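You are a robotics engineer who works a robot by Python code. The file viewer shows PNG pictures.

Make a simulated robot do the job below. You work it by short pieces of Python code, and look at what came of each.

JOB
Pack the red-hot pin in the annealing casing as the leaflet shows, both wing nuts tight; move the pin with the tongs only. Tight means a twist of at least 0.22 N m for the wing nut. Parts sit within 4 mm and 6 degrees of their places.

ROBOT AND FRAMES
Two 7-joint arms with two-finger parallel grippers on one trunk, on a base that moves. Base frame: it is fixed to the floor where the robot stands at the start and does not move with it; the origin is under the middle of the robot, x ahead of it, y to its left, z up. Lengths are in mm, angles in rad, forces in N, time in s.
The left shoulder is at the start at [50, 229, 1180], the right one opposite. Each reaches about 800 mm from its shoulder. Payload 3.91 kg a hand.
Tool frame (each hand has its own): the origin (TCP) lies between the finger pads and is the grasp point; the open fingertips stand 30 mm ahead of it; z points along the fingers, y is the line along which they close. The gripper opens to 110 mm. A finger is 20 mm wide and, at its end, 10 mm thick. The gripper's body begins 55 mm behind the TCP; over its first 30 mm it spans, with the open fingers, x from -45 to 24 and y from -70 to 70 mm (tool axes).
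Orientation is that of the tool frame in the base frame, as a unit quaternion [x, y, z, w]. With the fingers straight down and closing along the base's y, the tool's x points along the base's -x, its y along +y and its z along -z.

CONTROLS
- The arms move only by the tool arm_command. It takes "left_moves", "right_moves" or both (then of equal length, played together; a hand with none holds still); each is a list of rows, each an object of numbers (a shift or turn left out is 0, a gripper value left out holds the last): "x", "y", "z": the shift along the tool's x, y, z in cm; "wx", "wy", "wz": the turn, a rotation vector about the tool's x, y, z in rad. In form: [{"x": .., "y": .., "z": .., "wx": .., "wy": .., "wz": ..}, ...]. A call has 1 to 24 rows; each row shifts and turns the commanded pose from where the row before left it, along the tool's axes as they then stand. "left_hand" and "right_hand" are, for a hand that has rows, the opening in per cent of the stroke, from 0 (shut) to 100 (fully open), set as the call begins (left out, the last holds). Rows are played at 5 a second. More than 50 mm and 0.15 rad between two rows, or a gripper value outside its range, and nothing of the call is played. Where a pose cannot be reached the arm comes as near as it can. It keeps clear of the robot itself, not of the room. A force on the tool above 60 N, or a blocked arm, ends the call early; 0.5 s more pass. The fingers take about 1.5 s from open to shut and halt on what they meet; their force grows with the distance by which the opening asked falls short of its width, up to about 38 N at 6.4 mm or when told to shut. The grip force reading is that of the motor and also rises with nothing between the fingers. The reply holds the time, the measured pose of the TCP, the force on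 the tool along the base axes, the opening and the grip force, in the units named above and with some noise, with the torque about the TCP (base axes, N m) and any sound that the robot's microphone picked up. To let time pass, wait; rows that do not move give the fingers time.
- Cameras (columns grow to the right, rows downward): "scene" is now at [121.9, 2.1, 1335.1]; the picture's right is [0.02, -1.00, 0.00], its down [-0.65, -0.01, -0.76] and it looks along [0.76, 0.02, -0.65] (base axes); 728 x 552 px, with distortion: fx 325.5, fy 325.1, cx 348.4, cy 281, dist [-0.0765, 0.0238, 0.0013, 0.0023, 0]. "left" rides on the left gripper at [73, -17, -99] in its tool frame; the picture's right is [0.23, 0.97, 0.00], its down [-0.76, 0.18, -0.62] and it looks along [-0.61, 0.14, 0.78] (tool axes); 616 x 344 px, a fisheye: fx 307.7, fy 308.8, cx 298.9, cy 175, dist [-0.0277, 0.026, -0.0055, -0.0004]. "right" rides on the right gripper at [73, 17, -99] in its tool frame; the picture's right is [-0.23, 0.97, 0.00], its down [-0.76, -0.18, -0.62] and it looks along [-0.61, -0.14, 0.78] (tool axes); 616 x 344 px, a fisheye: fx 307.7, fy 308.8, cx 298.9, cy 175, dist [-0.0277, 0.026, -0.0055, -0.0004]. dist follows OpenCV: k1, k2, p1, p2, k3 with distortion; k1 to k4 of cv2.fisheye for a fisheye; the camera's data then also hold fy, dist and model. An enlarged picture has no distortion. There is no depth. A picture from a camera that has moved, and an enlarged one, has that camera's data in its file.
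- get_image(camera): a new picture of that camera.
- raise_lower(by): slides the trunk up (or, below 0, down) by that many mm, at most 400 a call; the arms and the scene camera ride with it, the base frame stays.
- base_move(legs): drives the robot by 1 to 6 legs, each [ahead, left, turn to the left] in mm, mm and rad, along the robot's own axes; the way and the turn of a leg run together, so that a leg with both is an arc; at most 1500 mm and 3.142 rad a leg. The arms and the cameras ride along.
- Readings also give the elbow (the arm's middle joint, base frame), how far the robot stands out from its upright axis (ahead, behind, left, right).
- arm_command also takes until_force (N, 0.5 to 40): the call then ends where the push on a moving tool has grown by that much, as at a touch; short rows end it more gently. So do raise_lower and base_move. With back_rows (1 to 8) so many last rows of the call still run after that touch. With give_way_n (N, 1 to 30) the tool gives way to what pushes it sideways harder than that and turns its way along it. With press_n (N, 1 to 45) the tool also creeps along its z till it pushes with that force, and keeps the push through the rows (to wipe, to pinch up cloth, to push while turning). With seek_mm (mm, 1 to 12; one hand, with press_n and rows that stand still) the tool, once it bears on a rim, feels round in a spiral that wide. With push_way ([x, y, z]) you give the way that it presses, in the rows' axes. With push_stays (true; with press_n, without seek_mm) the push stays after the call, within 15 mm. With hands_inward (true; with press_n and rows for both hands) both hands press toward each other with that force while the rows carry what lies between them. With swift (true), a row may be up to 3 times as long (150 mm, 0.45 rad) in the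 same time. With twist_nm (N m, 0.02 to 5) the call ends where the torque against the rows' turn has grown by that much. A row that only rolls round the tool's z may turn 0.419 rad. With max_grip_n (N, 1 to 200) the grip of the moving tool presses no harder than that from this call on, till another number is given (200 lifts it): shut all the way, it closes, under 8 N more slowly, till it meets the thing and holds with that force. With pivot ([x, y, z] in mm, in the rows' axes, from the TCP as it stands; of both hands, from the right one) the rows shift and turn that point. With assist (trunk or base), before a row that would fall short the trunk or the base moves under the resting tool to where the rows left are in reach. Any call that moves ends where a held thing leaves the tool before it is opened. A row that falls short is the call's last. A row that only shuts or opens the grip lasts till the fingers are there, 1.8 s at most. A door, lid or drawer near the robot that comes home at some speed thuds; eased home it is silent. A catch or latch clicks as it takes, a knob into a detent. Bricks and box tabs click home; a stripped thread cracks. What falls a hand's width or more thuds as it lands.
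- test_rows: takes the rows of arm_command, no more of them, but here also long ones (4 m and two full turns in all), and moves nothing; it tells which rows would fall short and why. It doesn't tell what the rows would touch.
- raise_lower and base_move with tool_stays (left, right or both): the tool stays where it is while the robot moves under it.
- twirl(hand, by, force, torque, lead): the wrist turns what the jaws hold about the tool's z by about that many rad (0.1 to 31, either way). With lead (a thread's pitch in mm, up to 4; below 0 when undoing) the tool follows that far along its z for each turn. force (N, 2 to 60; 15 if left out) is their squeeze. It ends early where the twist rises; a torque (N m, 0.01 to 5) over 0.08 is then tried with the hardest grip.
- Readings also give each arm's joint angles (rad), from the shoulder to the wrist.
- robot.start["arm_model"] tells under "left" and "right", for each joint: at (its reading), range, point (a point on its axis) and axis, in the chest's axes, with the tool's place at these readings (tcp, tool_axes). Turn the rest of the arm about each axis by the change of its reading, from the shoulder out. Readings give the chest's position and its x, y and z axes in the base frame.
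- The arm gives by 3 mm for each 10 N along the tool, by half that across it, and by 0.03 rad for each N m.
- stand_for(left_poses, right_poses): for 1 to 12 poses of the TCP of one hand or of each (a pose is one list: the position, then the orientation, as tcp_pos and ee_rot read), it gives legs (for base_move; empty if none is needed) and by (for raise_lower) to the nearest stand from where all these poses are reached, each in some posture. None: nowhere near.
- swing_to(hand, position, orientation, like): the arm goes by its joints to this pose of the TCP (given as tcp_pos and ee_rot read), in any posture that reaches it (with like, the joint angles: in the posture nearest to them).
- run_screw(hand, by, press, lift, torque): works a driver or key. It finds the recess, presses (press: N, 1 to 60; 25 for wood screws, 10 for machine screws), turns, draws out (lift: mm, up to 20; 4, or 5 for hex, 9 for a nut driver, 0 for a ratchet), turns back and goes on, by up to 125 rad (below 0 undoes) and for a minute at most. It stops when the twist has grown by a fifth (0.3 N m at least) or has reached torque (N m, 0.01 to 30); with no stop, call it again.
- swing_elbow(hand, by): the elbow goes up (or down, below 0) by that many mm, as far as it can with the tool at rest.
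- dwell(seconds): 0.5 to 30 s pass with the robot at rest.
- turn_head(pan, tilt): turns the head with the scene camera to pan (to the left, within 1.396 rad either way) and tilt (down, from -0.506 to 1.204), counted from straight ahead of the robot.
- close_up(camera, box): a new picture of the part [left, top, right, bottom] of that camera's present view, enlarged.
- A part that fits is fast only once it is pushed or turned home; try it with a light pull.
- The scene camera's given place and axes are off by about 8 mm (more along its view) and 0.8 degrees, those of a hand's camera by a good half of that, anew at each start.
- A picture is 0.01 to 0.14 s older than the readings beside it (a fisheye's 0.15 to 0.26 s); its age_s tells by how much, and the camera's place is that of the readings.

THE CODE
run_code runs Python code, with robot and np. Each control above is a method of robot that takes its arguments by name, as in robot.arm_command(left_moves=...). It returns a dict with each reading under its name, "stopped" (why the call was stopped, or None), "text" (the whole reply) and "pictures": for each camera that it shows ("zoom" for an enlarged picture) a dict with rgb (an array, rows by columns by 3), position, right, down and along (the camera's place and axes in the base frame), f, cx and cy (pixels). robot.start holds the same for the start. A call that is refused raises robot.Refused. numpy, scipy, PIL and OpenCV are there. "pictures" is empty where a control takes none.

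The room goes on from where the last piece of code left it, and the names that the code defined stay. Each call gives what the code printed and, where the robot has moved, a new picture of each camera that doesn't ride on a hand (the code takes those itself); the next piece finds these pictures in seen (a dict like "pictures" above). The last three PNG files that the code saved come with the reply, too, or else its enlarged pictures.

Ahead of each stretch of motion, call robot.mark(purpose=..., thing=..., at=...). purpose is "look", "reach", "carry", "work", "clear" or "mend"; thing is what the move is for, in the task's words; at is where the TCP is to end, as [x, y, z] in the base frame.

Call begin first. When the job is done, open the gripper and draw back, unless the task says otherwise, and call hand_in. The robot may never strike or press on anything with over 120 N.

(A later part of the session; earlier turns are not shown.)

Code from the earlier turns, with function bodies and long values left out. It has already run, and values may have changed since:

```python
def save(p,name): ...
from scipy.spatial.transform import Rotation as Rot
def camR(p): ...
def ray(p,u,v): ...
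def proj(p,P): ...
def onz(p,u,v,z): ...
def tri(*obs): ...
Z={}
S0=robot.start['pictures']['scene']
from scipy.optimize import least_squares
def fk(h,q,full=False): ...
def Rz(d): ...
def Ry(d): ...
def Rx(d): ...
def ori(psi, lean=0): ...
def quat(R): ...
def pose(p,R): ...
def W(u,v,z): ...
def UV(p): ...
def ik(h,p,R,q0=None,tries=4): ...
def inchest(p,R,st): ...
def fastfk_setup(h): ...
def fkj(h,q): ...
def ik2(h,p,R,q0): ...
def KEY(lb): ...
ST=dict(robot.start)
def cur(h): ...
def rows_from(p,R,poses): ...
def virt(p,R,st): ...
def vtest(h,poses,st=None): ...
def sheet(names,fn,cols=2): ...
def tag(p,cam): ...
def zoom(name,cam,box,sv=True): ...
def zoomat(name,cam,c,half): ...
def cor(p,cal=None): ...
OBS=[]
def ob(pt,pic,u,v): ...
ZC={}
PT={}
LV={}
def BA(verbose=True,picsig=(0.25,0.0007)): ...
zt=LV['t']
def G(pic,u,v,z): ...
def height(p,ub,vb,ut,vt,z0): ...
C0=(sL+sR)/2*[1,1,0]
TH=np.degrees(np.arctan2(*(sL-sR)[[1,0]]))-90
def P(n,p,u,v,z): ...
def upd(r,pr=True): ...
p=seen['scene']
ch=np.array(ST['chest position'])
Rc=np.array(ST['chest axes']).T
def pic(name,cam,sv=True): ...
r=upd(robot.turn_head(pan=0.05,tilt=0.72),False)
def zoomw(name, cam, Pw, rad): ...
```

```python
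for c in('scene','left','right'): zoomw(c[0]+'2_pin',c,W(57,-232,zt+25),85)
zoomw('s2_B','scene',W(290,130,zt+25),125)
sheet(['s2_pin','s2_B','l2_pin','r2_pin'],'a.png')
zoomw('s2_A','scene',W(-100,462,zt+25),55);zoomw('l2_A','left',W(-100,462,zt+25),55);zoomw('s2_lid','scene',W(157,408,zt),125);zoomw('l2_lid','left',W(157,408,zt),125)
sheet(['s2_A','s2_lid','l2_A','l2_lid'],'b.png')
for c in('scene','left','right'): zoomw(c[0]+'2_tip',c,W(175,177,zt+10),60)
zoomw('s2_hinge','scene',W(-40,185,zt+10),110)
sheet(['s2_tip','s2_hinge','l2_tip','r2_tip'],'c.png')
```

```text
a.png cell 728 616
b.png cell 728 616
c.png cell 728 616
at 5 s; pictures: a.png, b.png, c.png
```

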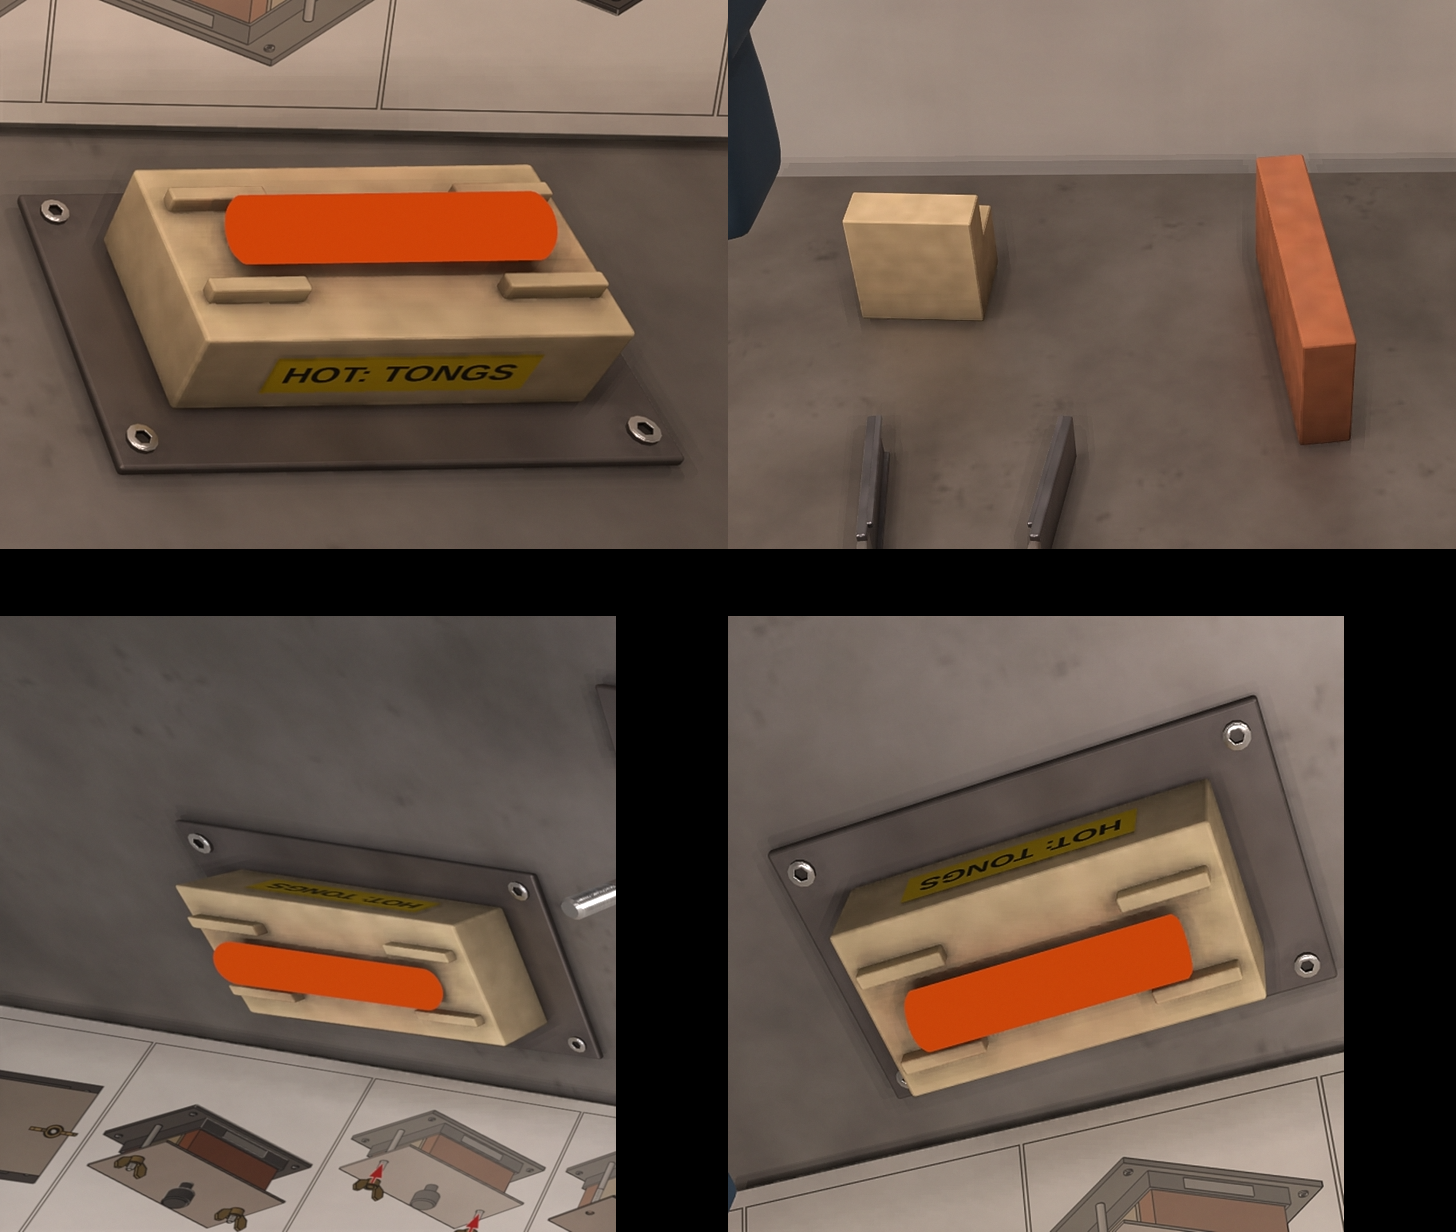

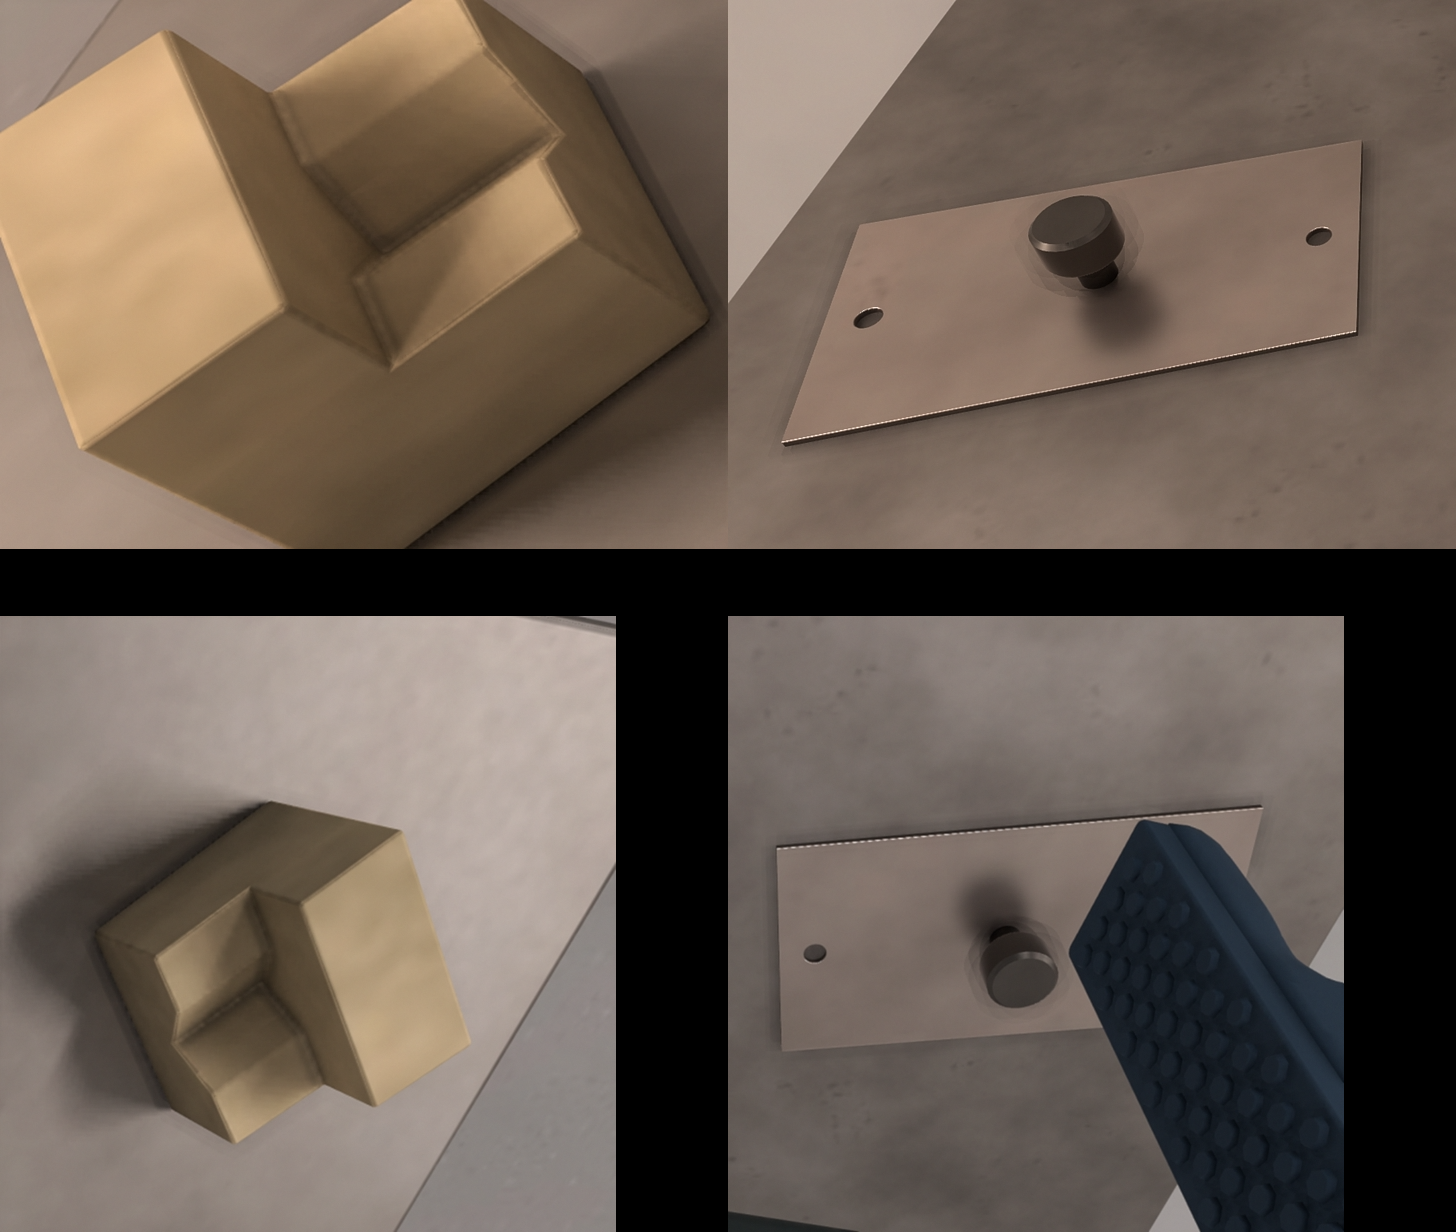

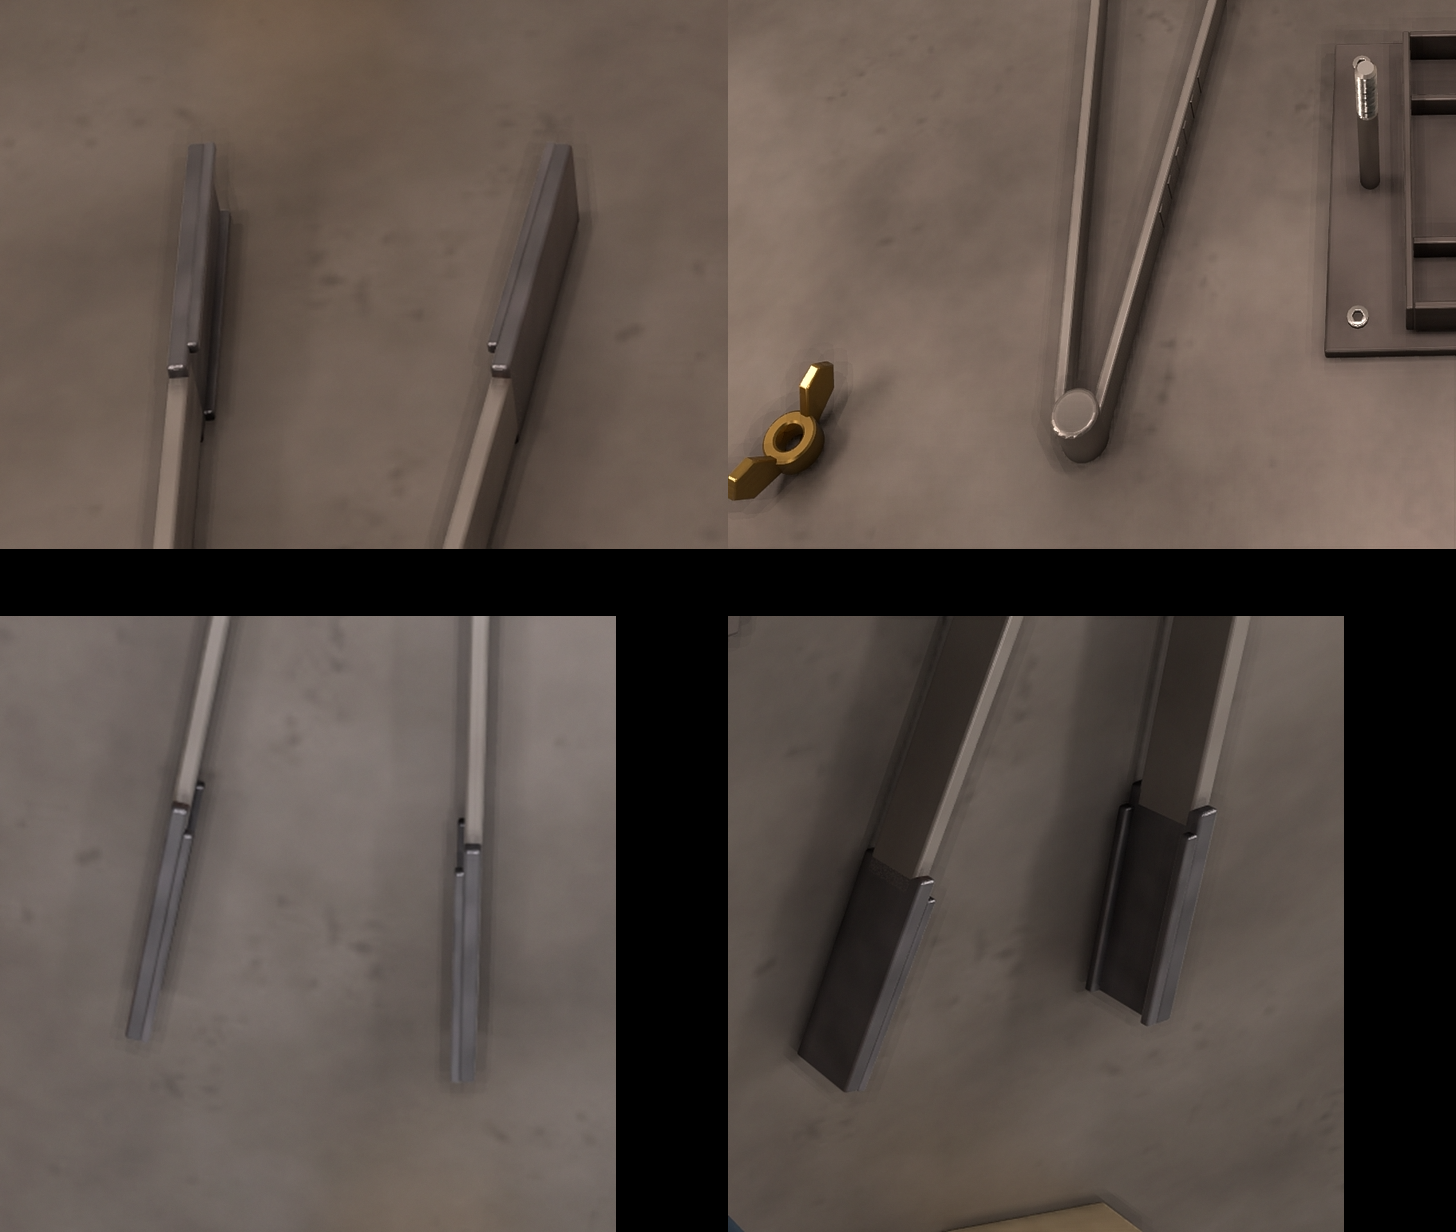

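```python
def obs(name,*l):
    for pic_,u,v in l: ob(name,pic_,u,v)
obs('scrNL',('s2_cas',162,419),('l2_cas',543,177),('s_base',73,347),('s2_hinge',1358-728,316))
obs('scrNR',('s2_cas',594,411),('l2_cas',163,113),('r2_cas',46,135))
obs('scrFR',('s2_cas',534,185),('l2_cas',228,344),('r2_cas',85,346))
obs('scrFL',('l2_cas',549,390),('r2_cas',419,246))
obs('studL',('s2_cas',169,195),('l2_cas',501,336),('r2_cas',531,159),('s_base',116,93))
obs('studR',('s2_cas',591,189),('l2_cas',110,278),('r2_cas',101,294),('s_base',586,149))
obs('hsNL',('s2_pin',142,437),('l2_pin',517,890-616),('r2_pin',1237-728,735-616),('s2_cas',710,242),('l2_cas',63,261))
obs('hsNR',('s2_pin',645,429),('l2_pin',199,843-616),('r2_pin',801-728,873-616))
obs('hsFL',('s2_pin',55,211),('l2_pin',576,1044-616),('r2_pin',1307-728,965-616),('s_pin',100,204))
obs('restNL',('s2_pin',207,341),('l2_pin',456,925-616),('r2_pin',1208-728,822-616),('s_pin',181,255))
obs('restNR',('s2_pin',634,334),('l2_pin',176,886-616),('r2_pin',831-728,938-616),('s_pin',588,298))
obs('restFL',('s2_pin',134,170),('l2_pin',505,1045-616),('r2_pin',1266-728,996-616),('s_pin',165,147))
obs('restFR',('s2_pin',531,165),('l2_pin',250,1013-616),('r2_pin',914-728,1096-616))
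obs('At1',('s2_A',81,448),('l2_A',402,831-616));obs('At2',('s2_A',286,308),('l2_A',303,904-616));obs('At3',('s2_A',165,31),('l2_A',374,1106-616));obs('At4',('l2_A',470,1042-616))
obs('Ab1',('l2_A',271,801-616));obs('Ab2',('s2_A',710,318),('l2_A',96,932-616))
obs('Aledge',('s2_A',579,232),('l2_A',156,957-616),('s_blkA',441,290));obs('AV',('s2_A',560,135),('l2_A',175,1043-616))
obs('AVe1',('s2_A',541,158),('l2_A',179,1009-616));obs('AVe2',('s2_A',485,46),('l2_A',211,1091-616))
obs('lidhR',('s2_lid',1319-728,236),('l2_lid',815-728,953-616),('s_lid',514,152))
obs('lidhL',('s2_lid',868-728,317),('r_cornL',117,1171-616))
obs('lidcNR',('s2_lid',1357-728,331),('l2_lid',777-728,849-616),('s_lid',535,208))
obs('lidcFR',('s2_lid',1361-728,141),('l2_lid',782-728,1051-616),('s_lid',552,103))
obs('lidcNL',('s2_lid',782-728,442),('l2_lid',1263-728,808-616),('r_cornL',165,1124-616))
obs('knob',('s2_lid',1070-728,221),('l2_lid',1023-728,983-616),('s_lid',346,99))
obs('Bt1',('s2_B',843-728,222),('s_blkB',109,134));obs('Bt2',('s2_B',970-728,225),('s_blkB',237,150));obs('Bt3',('s2_B',977-728,195),('s_blkB',250,127));obs('Bt4',('s2_B',853-728,193),('s_blkB',124,113))
obs('Bb1',('s2_B',862-728,317),('s_blkB',113,253));obs('Bb2',('s2_B',982-728,320),('s_blkB',236,269))
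obs('k2t1',('s2_B',1304-728,348),('s_blkB',559,278));obs('k2t2',('s2_B',1356-728,344),('s_blkB',616,279));obs('k2t3',('s2_B',1303-728,155),('s_blkB',605,130));obs('k2t4',('s2_B',1256-728,157),('s_blkB',554,128))
obs('tipL',('s2_tip',202,144),('l2_tip',463,1082-616),('r2_tip',1157-728,1023-616),('s_blkB',111,310))
obs('tipR',('s2_tip',559,145),('l2_tip',138,1039-616),('r2_tip',853-728,1091-616),('s_blkB',302,332))
obs('jawL',('s2_tip',179,370),('l2_tip',473,849-616),('r2_tip',1207-728,811-616));obs('jawR',('s2_tip',502,370),('l2_tip',180,806-616),('r2_tip',925-728,882-616))
obs('hinge',('s2_hinge',1075-728,413),('s_tongs',256,463))
obs('nut1',('s2_hinge',789-728,436),('s_lid',397,465))
for k in('scrNL','scrFR','scrFL'):ZC[k]=('scr',0,.3)
ZC['scrNR']=('scr',0,.3)
for k in('hsNL','hsNR','hsFL'):ZC[k]=('hscr',0,.3)
for k in('studL','studR'):ZC[k]=('stud',0,.3)
for k in('restNL','restNR','restFL','restFR'):ZC[k]=('rest',0,.3)
for k in('lidhR','lidhL','lidcNR','lidcFR','lidcNL'):ZC[k]=('lid',0,.3)
for k in('Bt1','Bt2','Bt3','Bt4','k2t1','k2t2','k2t3','k2t4'):ZC[k]=('top',0,.4)
for k in('Bb1','Bb2'):ZC[k]=('t',0,.4)
BA()
```

```text
scene [-2.79  4.08 13.  ] [-0.28 -0.01 -0.62] sd [1.97 1.96 2.07] [0.04 0.07 0.07]
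left [-1.3  -3.42  0.4 ] [-0.46 -0.28  0.13] sd [2.1  2.17 2.03] [0.07 0.06 0.08]
right [ 4.79  1.42 -4.65] [ 0.44 -0.09  0.07] sd [1.71 1.68 2.04] [0.07 0.06 0.08]
hscr 856.5 2.1; lid 851.9 2.2; rest 886.2 2.1; scr 858.0 2.1; stud 934.3 2.1; t 850.0 2.1; top 905.1 2.1; 
AV [726.77 356.78 870.22] [2.59 2.94 3.09] [0.01 0.01]
AVe1 [715.9  347.05 884.82] [2.55 2.88 2.99] [0.02 0.01]
AVe2 [734.49 361.55 885.19] [2.61 2.98 3.07] [0.23 0.17]
Ab1 [677.97 372.08 850.1 ] [2.49 2.57 2.13] [0.51 0.51 0.45 0.21]
Ab2 [704.93 338.63 849.91] [2.44 2.52 2.13] [0.22 0.34 0.66 0.15 0.06]
Aledge [704.89 338.51 883.01] [2.45 2.57 2.28] [0.16 0.07 0.4 ]
At1 [677.63 371.91 905.14] [2.46 2.59 2.11] [0.78 0.42 0.28 0.16]
At2 [690.83 355.97 905.27] [2.45 2.57 2.11] [0.67 2.71 0.41 0.25]
At3 [733.75 390.19 905.2 ] [2.51 2.64 2.11] [0.19 0.22 0.24 0.23]
At4 [720.3  406.33 905.13] [2.54 2.67 2.11] [0.12 0.12 0.04]
Bb1 [1055.71   86.1   850.02] [2.48 2.35 2.15] [0.26 0.51]
Bb2 [1043.38   32.36  850.02] [2.4  2.27 2.15] [0.21 0.43]
Bt1 [1054.48   85.74  905.12] [2.46 2.34 2.13] [0.06 0.16]
Bt2 [1042.04   31.82  905.1 ] [2.38 2.26 2.13] [0.12 0.3 ]
Bt3 [1063.75   27.31  905.13] [2.4  2.27 2.13] [0.07 0.12]
Bt4 [1075.37   81.19  905.12] [2.49 2.35 2.13] [0.19 0.35]
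cornL [651.08 470.61 848.6 ] [2.76 2.82 2.23] [0.05 0.44 0.19]
cornLb [651.79 471.99 823.02] [2.94 2.96 2.5 ] [0.42 0.5  0.28]
cornR [ 461.8  -609.41  849.15] [1.41 2.24 2.31] [0.51 0.3 ]
cornRb [ 460.97 -609.29  824.72] [2.22 4.39 4.27] [0.65 0.39]
footL [662.36 415.74   9.24] [3.18 2.98 4.01] [0.39 0.54 0.89]
footR [ 490.31 -562.88    9.42] [1.83 2.92 4.18] [0.11 0.22 0.25]
hinge [664.03  96.59 874.28] [2.23 2.17 2.38] [0.   0.01]
hsFL [ 789.56 -274.68  856.44] [1.7  1.74 2.13] [0.14 0.29 0.08 0.46]
hsNL [ 716.89 -262.04  856.42] [1.67 1.71 2.12] [0.38 0.74 0.23 0.35 0.29 0.4  0.32]
hsNR [ 693.85 -393.49  856.51] [1.51 1.6  2.13] [0.2  0.82 0.42 0.5  0.23]
jawL [899.22  84.54 871.94] [2.27 2.24 2.23] [0.13 0.12 0.22]
jawR [886.82  20.53 871.97] [2.18 2.14 2.23] [0.17 0.31 0.19]
k1bl [ 592.1  -111.8   850.12] [1.9  1.88 2.15] [0.62 0.33]
k1br [ 556.   -239.02  849.83] [1.71 1.76 2.14] [0.28 0.28 0.77]
k1t1 [ 591.47 -111.66  905.17] [1.88 1.86 2.12] [0.2  0.14]
k1t2 [ 555.86 -239.41  904.72] [1.72 1.75 2.13] [0.26 0.76 1.11]
k1t3 [ 576.14 -244.57  905.13] [1.7  1.74 2.11] [0.65 0.2  0.29]
k1t4 [ 612.53 -117.12  905.25] [1.91 1.87 2.12] [0.7 0.5]
k2t1 [936.43 -93.28 905.12] [2.1  2.05 2.12] [0.2  0.39]
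k2t2 [ 935.16 -114.33  905.19] [2.08 2.03 2.12] [0.16 0.43]
k2t3 [1067.41 -121.78  905.16] [2.25 2.11 2.13] [0.15 0.32]
k2t4 [1069.61 -100.33  905.11] [2.27 2.13 2.13] [0.1  0.25]
knob [948.75 273.76 884.43] [2.81 2.6  2.54] [0.45 0.21 0.26]
lab1 [ 538.18 -166.83  826.81] [1.86 1.81 2.33] [0.46 0.21 0.35]
lab2 [ 538.84 -166.84  843.87] [1.85 1.81 2.3 ] [0.25 0.14 0.14]
lidcFR [1010.67  178.05  851.85] [2.52 2.43 2.25] [0.46 0.3  0.11]
lidcNL [886.05 369.75 851.86] [2.62 2.71 2.25] [0.18 0.16 0.07]
lidcNR [899.92 170.27 851.82] [2.37 2.36 2.25] [0.13 0.16 0.35]
lidhL [943.17 358.19 851.85] [2.76 2.79 2.26] [0.13 0.2 ]
lidhR [954.38 189.98 851.91] [2.46 2.42 2.25] [0.17 0.22 0.49]
nut1 [680.3  193.12 861.7 ] [2.38 2.35 2.44] [0.2  0.33]
restFL [ 778.36 -284.04  886.22] [1.69 1.73 2.13] [0.2  0.18 0.13 0.31]
restFR [ 759.59 -393.65  886.32] [1.55 1.67 2.14] [0.5  1.04 0.49]
restNL [ 724.32 -274.45  885.98] [1.67 1.71 2.13] [0.18 0.75 0.46 0.96]
restNR [ 705.41 -383.8   886.35] [1.53 1.63 2.13] [0.53 0.41 0.37 0.61]
scrFL [791.04 -20.67 857.9 ] [2.02 2.06 2.13] [0.32 0.36]
scrFR [ 760.42 -193.53  858.11] [1.78 1.82 2.13] [0.28 0.39 0.25]
scrNL [684.82  -1.45 857.96] [1.99 2.03 2.12] [0.23 0.18 0.32 0.26]
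scrNR [ 654.34 -175.16  858.07] [1.75 1.79 2.11] [0.46 0.28 0.39 0.33 0.11]
studL [737.89 -14.8  934.32] [1.99 2.02 2.1 ] [0.13 0.37 0.28 0.34]
studR [ 708.71 -180.82  934.35] [1.76 1.8  2.11] [0.4  0.45 0.34 0.6 ]
tipL [964.67  78.77 872.12] [2.33 2.26 2.21] [0.03 0.33 0.28 0.46]
tipR [949.52   2.38 872.36] [2.22 2.15 2.21] [0.09 0.32 0.29 0.96]
at 5 s; pictures: none, as the robot has not moved
```

```python
from scipy.spatial.transform import Slerp
zt=LV['t']
def smooth(p0,R0,wps,v=45,w=0.14,blend=2.0,n=None):
    P_=[p0]+[np.array(x[0],float) for x in wps];R_=[R0]+[x[1] for x in wps]
    vs=[x[2] if len(x)>2 else v for x in wps]
    s=[0]
    for i in range(len(wps)):
        s.append(s[-1]+max(np.linalg.norm(P_[i+1]-P_[i])/vs[i],Rot.from_matrix(R_[i].T@R_[i+1]).magnitude()/w,1e-3))
    s=np.array(s);sl=Slerp(s,Rot.from_matrix(np.array(R_)));P_=np.array(P_)
    T=s[-1]+blend;N=n or max(1,int(np.ceil(T-0.5*blend*0.5)));out=[]
    N=max(N,int(np.ceil(T*0.95)))
    for k in range(1,N+1):
        t=np.clip(T*k/N-np.linspace(0,blend,21),0,s[-1])
        out.append((np.array([np.interp(t,s,P_[:,j]).mean() for j in range(3)]),sl(t).mean().as_matrix()))
    out[-1]=(P_[-1],R_[-1]);return out
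def brief(h,r=None):
    p,R=cur(h)
    print(h,'t',ST['time_s'],'pos',p,'uv',UV(p),'psi',round(np.degrees(np.arctan2(R[0,1]*-1,R[1,1])),2),'z',np.round(R[:,2],3).tolist(),'F',ST[h+'_wrist_force'],'T',ST[h+'_wrist_torque'],'gap',ST[h+'_finger_gap'],'grip',ST[h+'_gripper_force'],'q',ST[h+'_joint angles'])
    if r is not None:
        if r['stopped']: print('STOPPED',r['stopped'])
        ex=[l for l in r['text'].split('\n') if not any(l.startswith(k) for k in('time_s','left_','right_','trunk','robot x','stands','chest','head'))]
        if ex: print(ex)
def go(h,wps,hand=None,v=45,w=0.14,blend=2.0,test=True,other=None,ohand=None,**kw):
    ps=smooth(*cur(h),wps,v,w,blend);o='left' if h=='right' else 'right'
    if other:
        po=smooth(*cur(o),other,v,w,blend);n=max(len(ps),len(po))
        ps=smooth(*cur(h),wps,v,w,blend,n);po=smooth(*cur(o),other,v,w,blend,n)
    mv={h+'_moves':rows_from(*cur(h),ps)}
    if other: mv[o+'_moves']=rows_from(*cur(o),po)
    n=len(ps);k=int(np.ceil(n/24));m=int(np.ceil(n/k))
    for i in range(0,n,m):
        a={x:y[i:i+m] for x,y in mv.items()}
        if test:
            t=robot.test_rows(**a)['text']
            if 'every row' not in t: print('NOT RUN',i,n,t);return None
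        if hand is not None and i==0: a[h+'_hand']=float(hand)
        if ohand is not None and i==0: a[o+'_hand']=float(ohand)
        r=upd(robot.arm_command(**a,**kw),False)
        if r['stopped']: break
    print('rows',n);brief(h,r)
    if other: brief(o)
    return r
def grip(h,pct,n=1,**kw):
    r=upd(robot.arm_command(**{h+'_moves':[dict(x=0,y=0,z=0)]*n,h+'_hand':float(pct)},**kw),False);brief(h,r);return r
def blockpose(c1,c2,c3,c4):
    # top corners of back wall: c1,c4 back; c2,c3 front
    back=(PT[c1]+PT[c4])/2;wd=(PT[c4]-PT[c1]+PT[c3]-PT[c2])[:2];wd/=np.linalg.norm(wd)
    d=np.array([wd[1],-wd[0]]);d*=np.sign(d@(PT[c2]-PT[c1])[:2]);return back,np.r_[d,0],np.degrees(np.arctan2(d[1],d[0]))
bk,dA,hA=blockpose('At1','At2','At3','At4');print(bk,dA,hA)
gA=bk+16*dA;gA[2]=zt+50
robot.mark(purpose='reach',thing='first cradle block',at=list(map(float,gA)))
p,R=cur('left')
r=go('left',[(np.array([gA[0],gA[1]-40,1075]),ori(hA+180-40)),(gA+[0,0,70],ori(hA+180))],hand=75)
pic('L3','left');zoomw('l3_A','left',bk+21*dA-[0,0,25],60);save(Z['l3_A'],'a.png')
```

```text
[698.96 389.12 905.13] [ 0.63 -0.78  0.  ] -51.2685942684749
rows 20
left t 9.3 pos [708.9 376.6 971.7] uv [-100.35  462.94  971.7 ] psi 128.82 z [-0.002, 0.001, -1.0] F [-0.3, 0.1, 0.7] T [0.02, 0.04, 0.0] gap 83.0 grip 0.1 q [1.808, 1.855, -1.841, 2.325, -1.648, 1.587, -0.162]
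["left joints allow a turn about the tool's z of: [2.793, -3.142]"]
at 9 s; pictures: scene, L3.png, a.png
```

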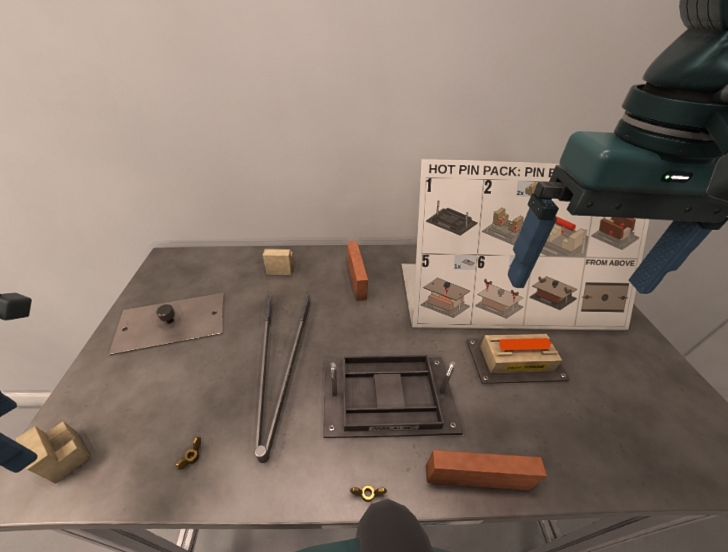

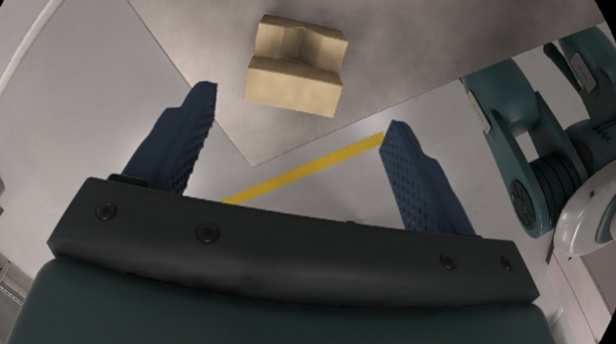

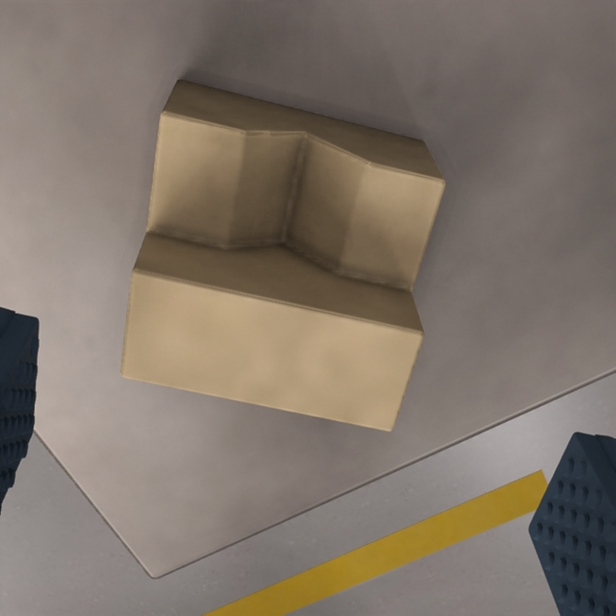

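```python
for n,u,v in[('At1',392,431),('At2',423,333),('At3',133,268),('At4',121,376),('Aledge',446,181),('Ab2',424,141),('cornL',156,577),('AV',306,132)]: ob(n,'l3_A',u,v)
OBS[:]=[o for o in OBS if not(o[0]=='At2' and o[1]=='r_cornL')]
BA(['A','stud','scr','corn'])
def frame():
    global C0,TH,zt
    zt=LV['t'];C0=(PT['studL']+PT['studR'])/2*[1,1,0]
    d=(PT['studL']-PT['studR']+PT['scrNL']-PT['scrNR']+PT['scrFL']-PT['scrFR']);TH=np.degrees(np.arctan2(d[1],d[0]))-90
    print('C0',C0,TH,'screws',UV(sum(PT[k] for k in('scrNL','scrNR','scrFL','scrFR'))/4),UV(PT['studL']))
frame()
zoomw('s3_cas','scene',W(0,0,zt+10),80);save(Z['s3_cas'],'a.png')
zoomw('r3_cas','right',W(0,0,zt+10),85);save(Z['r3_cas'],'b.png')
```

```text
scene [-4.55  1.58 16.14] [-0.27  0.1  -0.5 ] sd [0.57 1.5  1.31] [0.03 0.04 0.05]
left [-5.45 -1.69  0.57] [-0.48 -0.32  0.3 ] sd [0.31 0.45 1.97] [0.06 0.05 0.03]
right [ 1.5   2.84 -4.39] [ 0.42 -0.12  0.24] sd [0.44 0.57 1.99] [0.06 0.06 0.03]
hscr 856.0 2.0; lid 851.8 2.1; rest 885.8 2.0; scr 857.6 2.0; stud 934.0 2.0; t 849.8 2.0; top 904.8 2.0; 
AV [731.86 356.34 871.34] [0.3  0.38 2.12] [0.26 0.23 0.1 ]
AVe1 [721.35 347.58 884.65] [0.8  1.37 2.92] [0.02 0.01]
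AVe2 [739.99 362.03 885.04] [0.92 1.51 2.99] [0.23 0.17]
Ab1 [683.48 372.85 849.9 ] [0.47 0.48 2.04] [0.54 0.46 0.46 0.14]
Ab2 [710.3  339.14 849.78] [0.29 0.29 2.03] [0.23 0.16 0.72 0.19 0.1  0.13]
Aledge [710.21 338.96 883.03] [0.3  0.31 2.04] [0.14 0.08 0.36 0.02]
At1 [683.02 372.69 904.98] [0.31 0.35 2.  ] [0.85 0.48 0.14 0.29 0.16]
At2 [696.48 356.41 904.89] [0.31 0.33 2.01] [0.34 0.22 0.26 0.03]
At3 [739.54 390.96 904.86] [0.31 0.39 2.02] [0.25 0.42 0.26 0.34 0.09]
At4 [726.08 407.45 904.82] [0.32 0.43 2.02] [0.43 0.1  0.35 0.19]
cornL [657.49 472.08 847.83] [0.38 0.41 2.05] [0.12 0.44 0.15 0.15]
cornLb [657.38 472.81 823.05] [1.42 1.45 2.44] [0.47 0.49 0.3 ]
cornR [ 464.03 -608.18  848.92] [0.88 1.75 2.23] [0.53 0.32]
cornRb [ 463.3  -608.25  824.31] [1.95 4.21 4.25] [0.69 0.41]
scrFL [795.52 -20.48 857.5 ] [0.44 0.39 2.03] [0.3  0.33]
scrFR [ 764.36 -193.36  857.71] [0.41 0.42 2.03] [0.29 0.4  0.24]
scrNL [689.3   -0.97 857.56] [0.38 0.32 2.03] [0.24 0.2  0.3  0.26]
scrNR [ 658.26 -174.67  857.66] [0.35 0.36 2.02] [0.46 0.28 0.4  0.31 0.09]
studL [742.29 -14.49 934.01] [0.38 0.3  2.03] [0.14 0.38 0.26 0.36]
studR [ 712.59 -180.5   934.02] [0.38 0.41 2.03] [0.42 0.44 0.35 0.55]
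C0 [727.44 -97.5    0.  ] -10.165084542971584 screws [ -0.59   0.02 857.61] [ -0.03  84.32 934.01]
at 9 s; pictures: a.png, b.png
```

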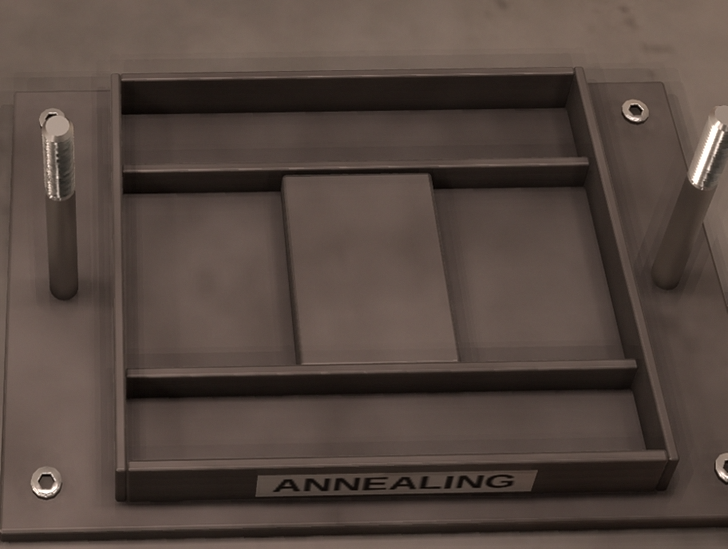

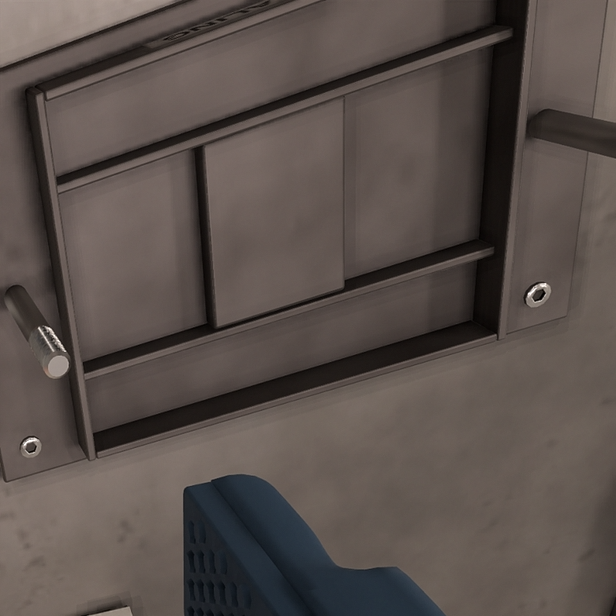

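```python
def T(name,*l):
    Pw,e=tri(*[(cor(a),u,v) for a,u,v in l]);print(f'{name:14s}',UV(Pw),e);return Pw
T('wall FL out',('s3_cas',111,74),('r3_cas',505,338));T('wall FR out',('s3_cas',583,67),('r3_cas',89,460));T('wall NR out',('s3_cas',679,458),('r3_cas',27,89),('l2_cas',186,113))
T('wall NL out',('s3_cas',116,470),('l2_cas',505,160))
T('div far L',('s3_cas',124,167),('r3_cas',494,251));T('div far R',('s3_cas',588,159),('r3_cas',84,374));T('div near L',('s3_cas',127,373),('r3_cas',512,32));T('div near R',('s3_cas',636,363),('r3_cas',58,188))
T('mid FL',('s3_cas',283,177),('r3_cas',344,289));T('mid FR',('s3_cas',430,174),('r3_cas',218,328))
T('floor FL',('s3_cas',122,113),('r3_cas',473,320))
zp=zt+5
for n,u,v in[('floor far wall',350,112),('floor fardiv',200,192),('floor R wall',604,270),('floor neardiv',300,394),('mid L floor',290,280)]: print(n,UV(G('s3_cas',u,v,zp)))
for n,u,v in[('L wall in',121,200),('L wall out',113,200),('R wall in',617,250),('R wall out',627,250),('far out',350,71),('far in',350,78),('near in',350,455),('near out',350,465)]: print(n,UV(G('s3_cas',u,v,zp+16.5)))
for n,u,v in[('fardiv out',350,160),('fardiv in',350,167),('neardiv in',350,365),('neardiv out',350,373)]: print(n,UV(G('s3_cas',u,v,zp+10)))
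bk,dA,hA=blockpose('At1','At2','At3','At4');print(bk,dA,hA,np.linalg.norm(PT['At1']-PT['At4']),np.linalg.norm(PT['At2']-PT['At3']),(PT['Ab2']-PT['Ab1'])@dA,(PT['Aledge']-PT['At1'])@dA)
```

```text
wall FL out    [ 58.96  70.37 872.12] [0.07, 0.07]
wall FR out    [ 58.25 -70.27 873.3 ] [0.03, 0.03]
wall NR out    [-58.67 -71.18 869.86] [1.43, 1.86, 0.72]
wall NL out    [-59.75  72.03 870.91] [2.39, 2.39]
div far L      [ 30.76  66.98 866.96] [0.02, 0.02]
div far R      [ 29.23 -66.76 868.88] [0.54, 0.54]
div near L     [-30.47  67.16 866.31] [0.03, 0.03]
div near R     [-31.09 -66.71 867.99] [0.01, 0.01]
mid FL         [ 28.93  21.27 863.79] [0.25, 0.25]
mid FR         [ 27.92 -20.78 866.01] [0.4, 0.4]
floor FL       [ 56.02  67.18 856.52] [0.03, 0.03]
floor far wall [ 56.31  -1.97 854.79]
floor fardiv [ 29.78  44.8  854.79]
floor R wall [  2.98 -67.95 854.79]
floor neardiv [-31.39  21.   854.79]
mid L floor [  1.54  20.89 854.79]
L wall in [ 17.44  68.03 871.29]
L wall out [ 17.48  70.27 871.29]
R wall in [ -0.4  -67.86 871.29]
R wall out [ -0.45 -70.61 871.29]
far out [ 59.48  -0.92 871.29]
far in [ 56.99  -0.65 871.29]
near in [-55.42  11.65 871.29]
near out [-57.92  11.93 871.29]
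fardiv out [ 33.28   1.4  864.79]
fardiv in [ 30.97   1.65 864.79]
neardiv in [-28.63   8.17 864.79]
neardiv out [-30.82   8.41 864.79]
[704.55 390.07 904.9 ] [ 0.63 -0.78  0.  ] -51.17222969015213 55.33534587247885 55.212986049259875 43.08500288977714 43.32562276132267
at 9 s; pictures: none, as the robot has not moved
```

```python
gA=bk+16*dA;gA[2]=zt+50
robot.mark(purpose='reach',thing='first cradle block',at=list(map(float,gA)))
r=go('left',[(gA+[0,0,40],ori(hA+180)),(gA,ori(hA+180),25)],blend=1.5)
r=grip('left',0)
pic('L4','left');zoomw('l4_A','left',bk+21*dA-[0,0,15],45);save(Z['l4_A'],'a.png')
```

```text
rows 4
left t 10.7 pos [716.3 376.8 898. ] uv [-94.67 464.89 898.  ] psi 128.66 z [-0.004, -0.0, -1.0] F [0.3, 0.7, -0.1] T [-0.01, -0.03, 0.03] gap 83.0 grip 0.0 q [1.663, 1.785, -2.005, 2.25, -1.806, 1.321, -0.143]
["left joints allow a turn about the tool's z of: [2.793, -3.142]"]
left t 11.8 pos [716.3 377.3 898.5] uv [-94.76 465.38 898.5 ] psi 128.66 z [-0.004, -0.0, -1.0] F [-0.2, -0.8, -0.6] T [-0.03, -0.03, 0.03] gap 55.7 grip 37.9 q [1.663, 1.787, -2.002, 2.25, -1.805, 1.323, -0.145]
["left joints allow a turn about the tool's z of: [2.793, -3.142]"]
at 12 s; pictures: scene, L4.png, a.png
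```

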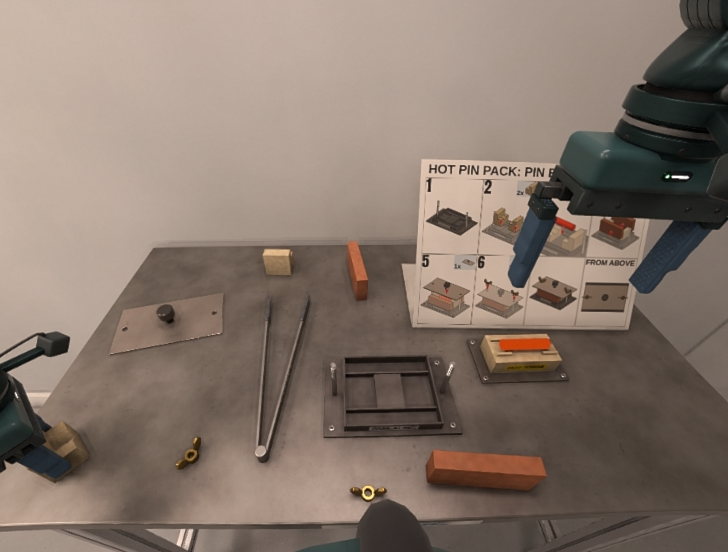

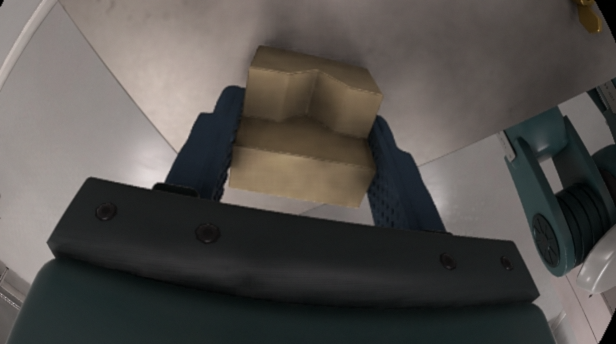

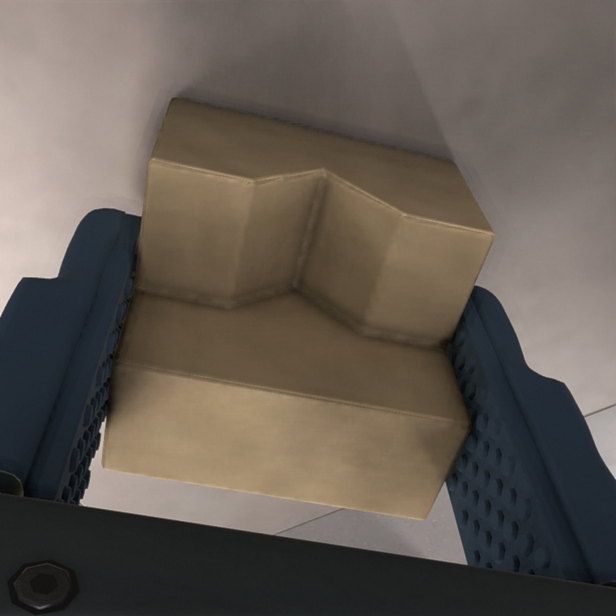

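```python
# block frame: origin bottom centre, x toward ledge, y left, z up
BD,BW,BH,BT,BL=43.2,55.3,55.1,21.1,33.2
BP=dict(t1=(-BD/2,-BW/2,BH),t2=(-BD/2+BT,-BW/2,BH),t3=(-BD/2+BT,BW/2,BH),t4=(-BD/2,BW/2,BH),lr=(BD/2,-BW/2,BL),ll=(BD/2,BW/2,BL),br=(BD/2,-BW/2,0),bl=(BD/2,BW/2,0),b1=(-BD/2,-BW/2,0),b4=(-BD/2,BW/2,0),V=(BD/2,0,22.5))
def pnp(model,ol,p0,R0,wz=None):
    rs=[(np.array(model[k],float),)+ray(cor(pc),u,v) for k,pc,u,v in ol]
    def f(x):
        R=Rot.from_rotvec(x[3:]).as_matrix()@R0
        r=np.concatenate([np.cross(x[:3]+R@m-o,d) for m,o,d in rs])
        return np.r_[r,x[3:5]*wz] if wz else r
    r=least_squares(f,np.r_[p0,0,0,0]);R=Rot.from_rotvec(r.x[3:]).as_matrix()@R0
    print('pnp',r.x[:3],UV(r.x[:3]),'ypr',Rot.from_matrix(R).as_euler('ZYX',degrees=True),'res',np.linalg.norm(r.fun[:3*len(rs)].reshape(-1,3),axis=1))
    return r.x[:3],R
cA=bk+dA*BD/2;cA[2]=zt;print(cA)
pb,Rb=pnp(BP,[('t1','l4_A',425,520),('t2','l4_A',471,424),('t4','l4_A',103,467),('lr','l4_A',494,234),('ll','l4_A',150,159),('br','l4_A',454,162),('bl','l4_A',174,97)],cA,Rz(hA),wz=100)
def inhand(h,pb,Rb):
    p,R=cur(h);return R.T@(pb-p),R.T@Rb
def toolfor(H,pb,Rb):
    R=Rb@H[1].T;return pb-R@H[0],R
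HA=inhand('left',pb,Rb);print(HA)
```

```text
[718.09 373.24 849.79]
pnp [719.28 374.96 849.79] [-91.41 463.6  849.79] ypr [-51.13   0.01  -0.01] res [0.32 0.08 0.03 0.13 0.04 0.24 0.29]
(array([ 3.82, -1.04, 48.7 ]), array([[ 1., -0., -0.],
       [-0., -1.,  0.],
       [-0., -0., -1.]]))
at 12 s; pictures: none, as the robot has not moved
```

```python
zp=zt+6
HA=(np.array([3.82,-0.3,48.7]),HA[1])
pf,Rf=toolfor(HA,W(0,44.1,zp),Rz(TH-90))
robot.mark(purpose='carry',thing='first cradle block',at=list(map(float,pf)))
p,R=cur('left')
r=go('left',[(p+[0,0,50],R),(W(-70,330,1005),ori(115)),(pf*[1,1,0]+[0,0,1010],Rf),(pf+[0,0,30],Rf,35)])
pic('L5','left');zoomw('l5_cas','left',W(0,20,zp+15),85);save(Z['l5_cas'],'a.png');zoomw('s5_cas','scene',W(0,30,zp+20),80);save(Z['s5_cas'],'b.png')
```

```text
rows 15
left t 15.3 pos [736.5 -47.3 933.1] uv [  0.06  51.01 933.1 ] psi 79.93 z [0.008, 0.006, -1.0] F [-0.3, -0.6, -1.6] T [-0.03, -0.01, 0.03] gap 55.7 grip 37.8 q [1.627, 0.279, -1.813, 1.798, -1.574, 1.344, 0.017]
["left joints allow a turn about the tool's z of: [2.967, -2.967]"]
at 15 s; pictures: scene, L5.png, a.png, b.png
```

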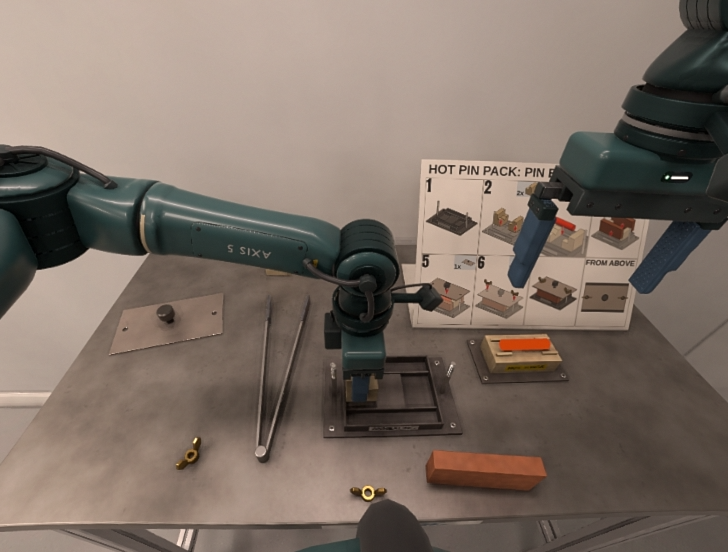

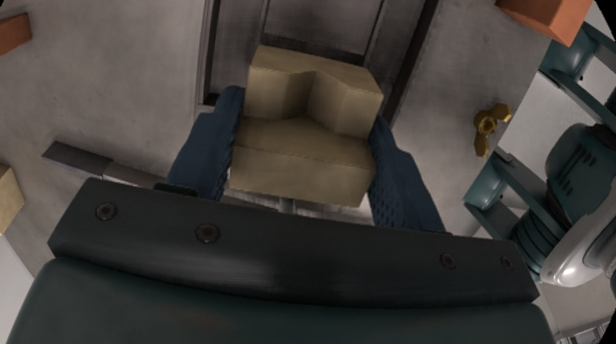

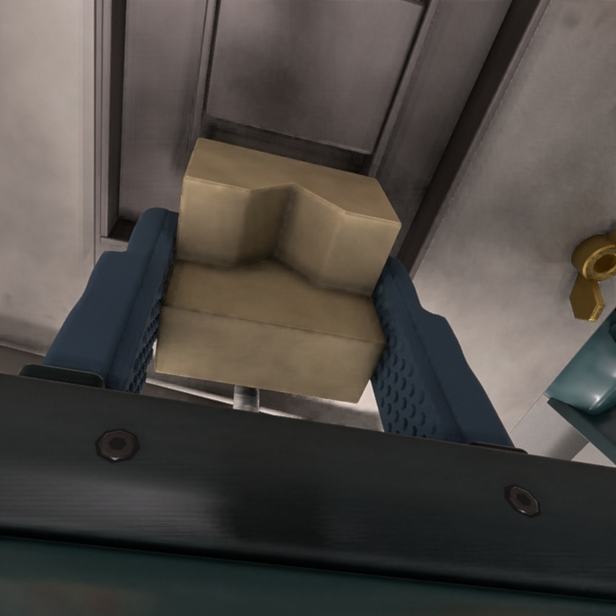

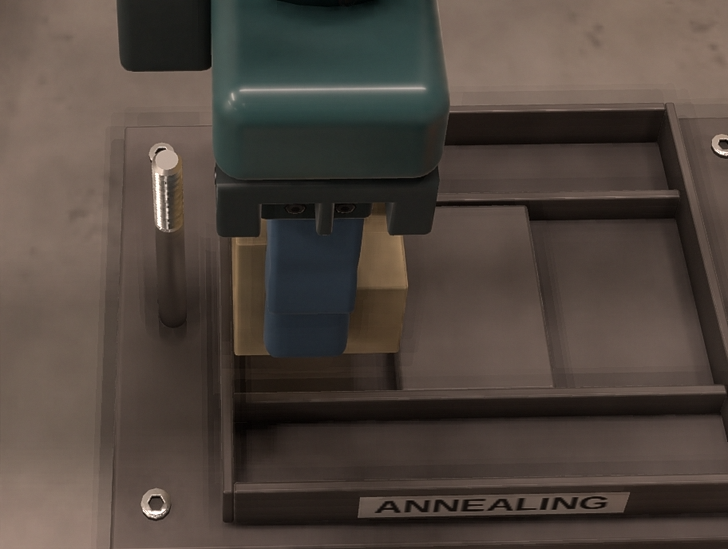

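```python
p,R=cur('left')
pb,Rb=pnp(BP,[('t1','l5_cas',358,403),('t2','l5_cas',386,343),('t4','l5_cas',156,372),('lr','l5_cas',401,222),('ll','l5_cas',184,176),('br','l5_cas',375,178),('bl','l5_cas',198,138)],p+R@HA[0],R@HA[1],wz=30)
print(inhand('left',pb,Rb)[0])
for n,u,v,z in[('mid far L',207,117,865),('mid near L',373,153,865),('mid near R',424,3,865),('wall far out',102,238,872.3),('wall far out',104,50,872.3),('wall near out',410,282,872.3),('wall near out',530,35,872.3)]:print(n,UV(G('l5_cas',u,v,z)))
print('scene: block bottom',UV(G('s5_cas',234,355,pb[2])),UV(G('s5_cas',403,352,pb[2])),'pred',UV(pb+Rb@BP['b1']),UV(pb+Rb@BP['br']))
print(UV(G('s5_cas',167,160,LV['stud'])),UV(G('s5_cas',156,503,LV['scr'])),UV(PT['scrNL']))
zoomw('r5_cas','right',W(0,40,zp+20),75);save(Z['r5_cas'],'a.png')
```

```text
pnp [735.86 -52.55 884.62] [  0.36  45.72 884.62] ypr [-99.62   0.36   0.52] res [0.27 0.23 0.3  0.27 0.21 0.15 0.19]
[ 5.66  0.02 48.44]
mid far L [ 27.37  23.06 865.  ]
mid near L [-29.08  21.6  865.  ]
mid near R [-28.17 -20.2  865.  ]
wall far out [ 58.06  69.82 872.3 ]
wall far out [ 58.27  10.39 872.3 ]
wall near out [-58.68  62.01 872.3 ]
wall near out [-58.33 -20.08 872.3 ]
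scene: block bottom [-27.83  67.08 884.62] [-27.82  22.02 884.62] pred [-27.5   67.06 884.51] [-27.09  23.86 884.23]
[ -0.12  84.08 934.01] [-54.67  88.11 857.61] [-54.58  88.29 857.56]
at 15 s; pictures: a.png
```

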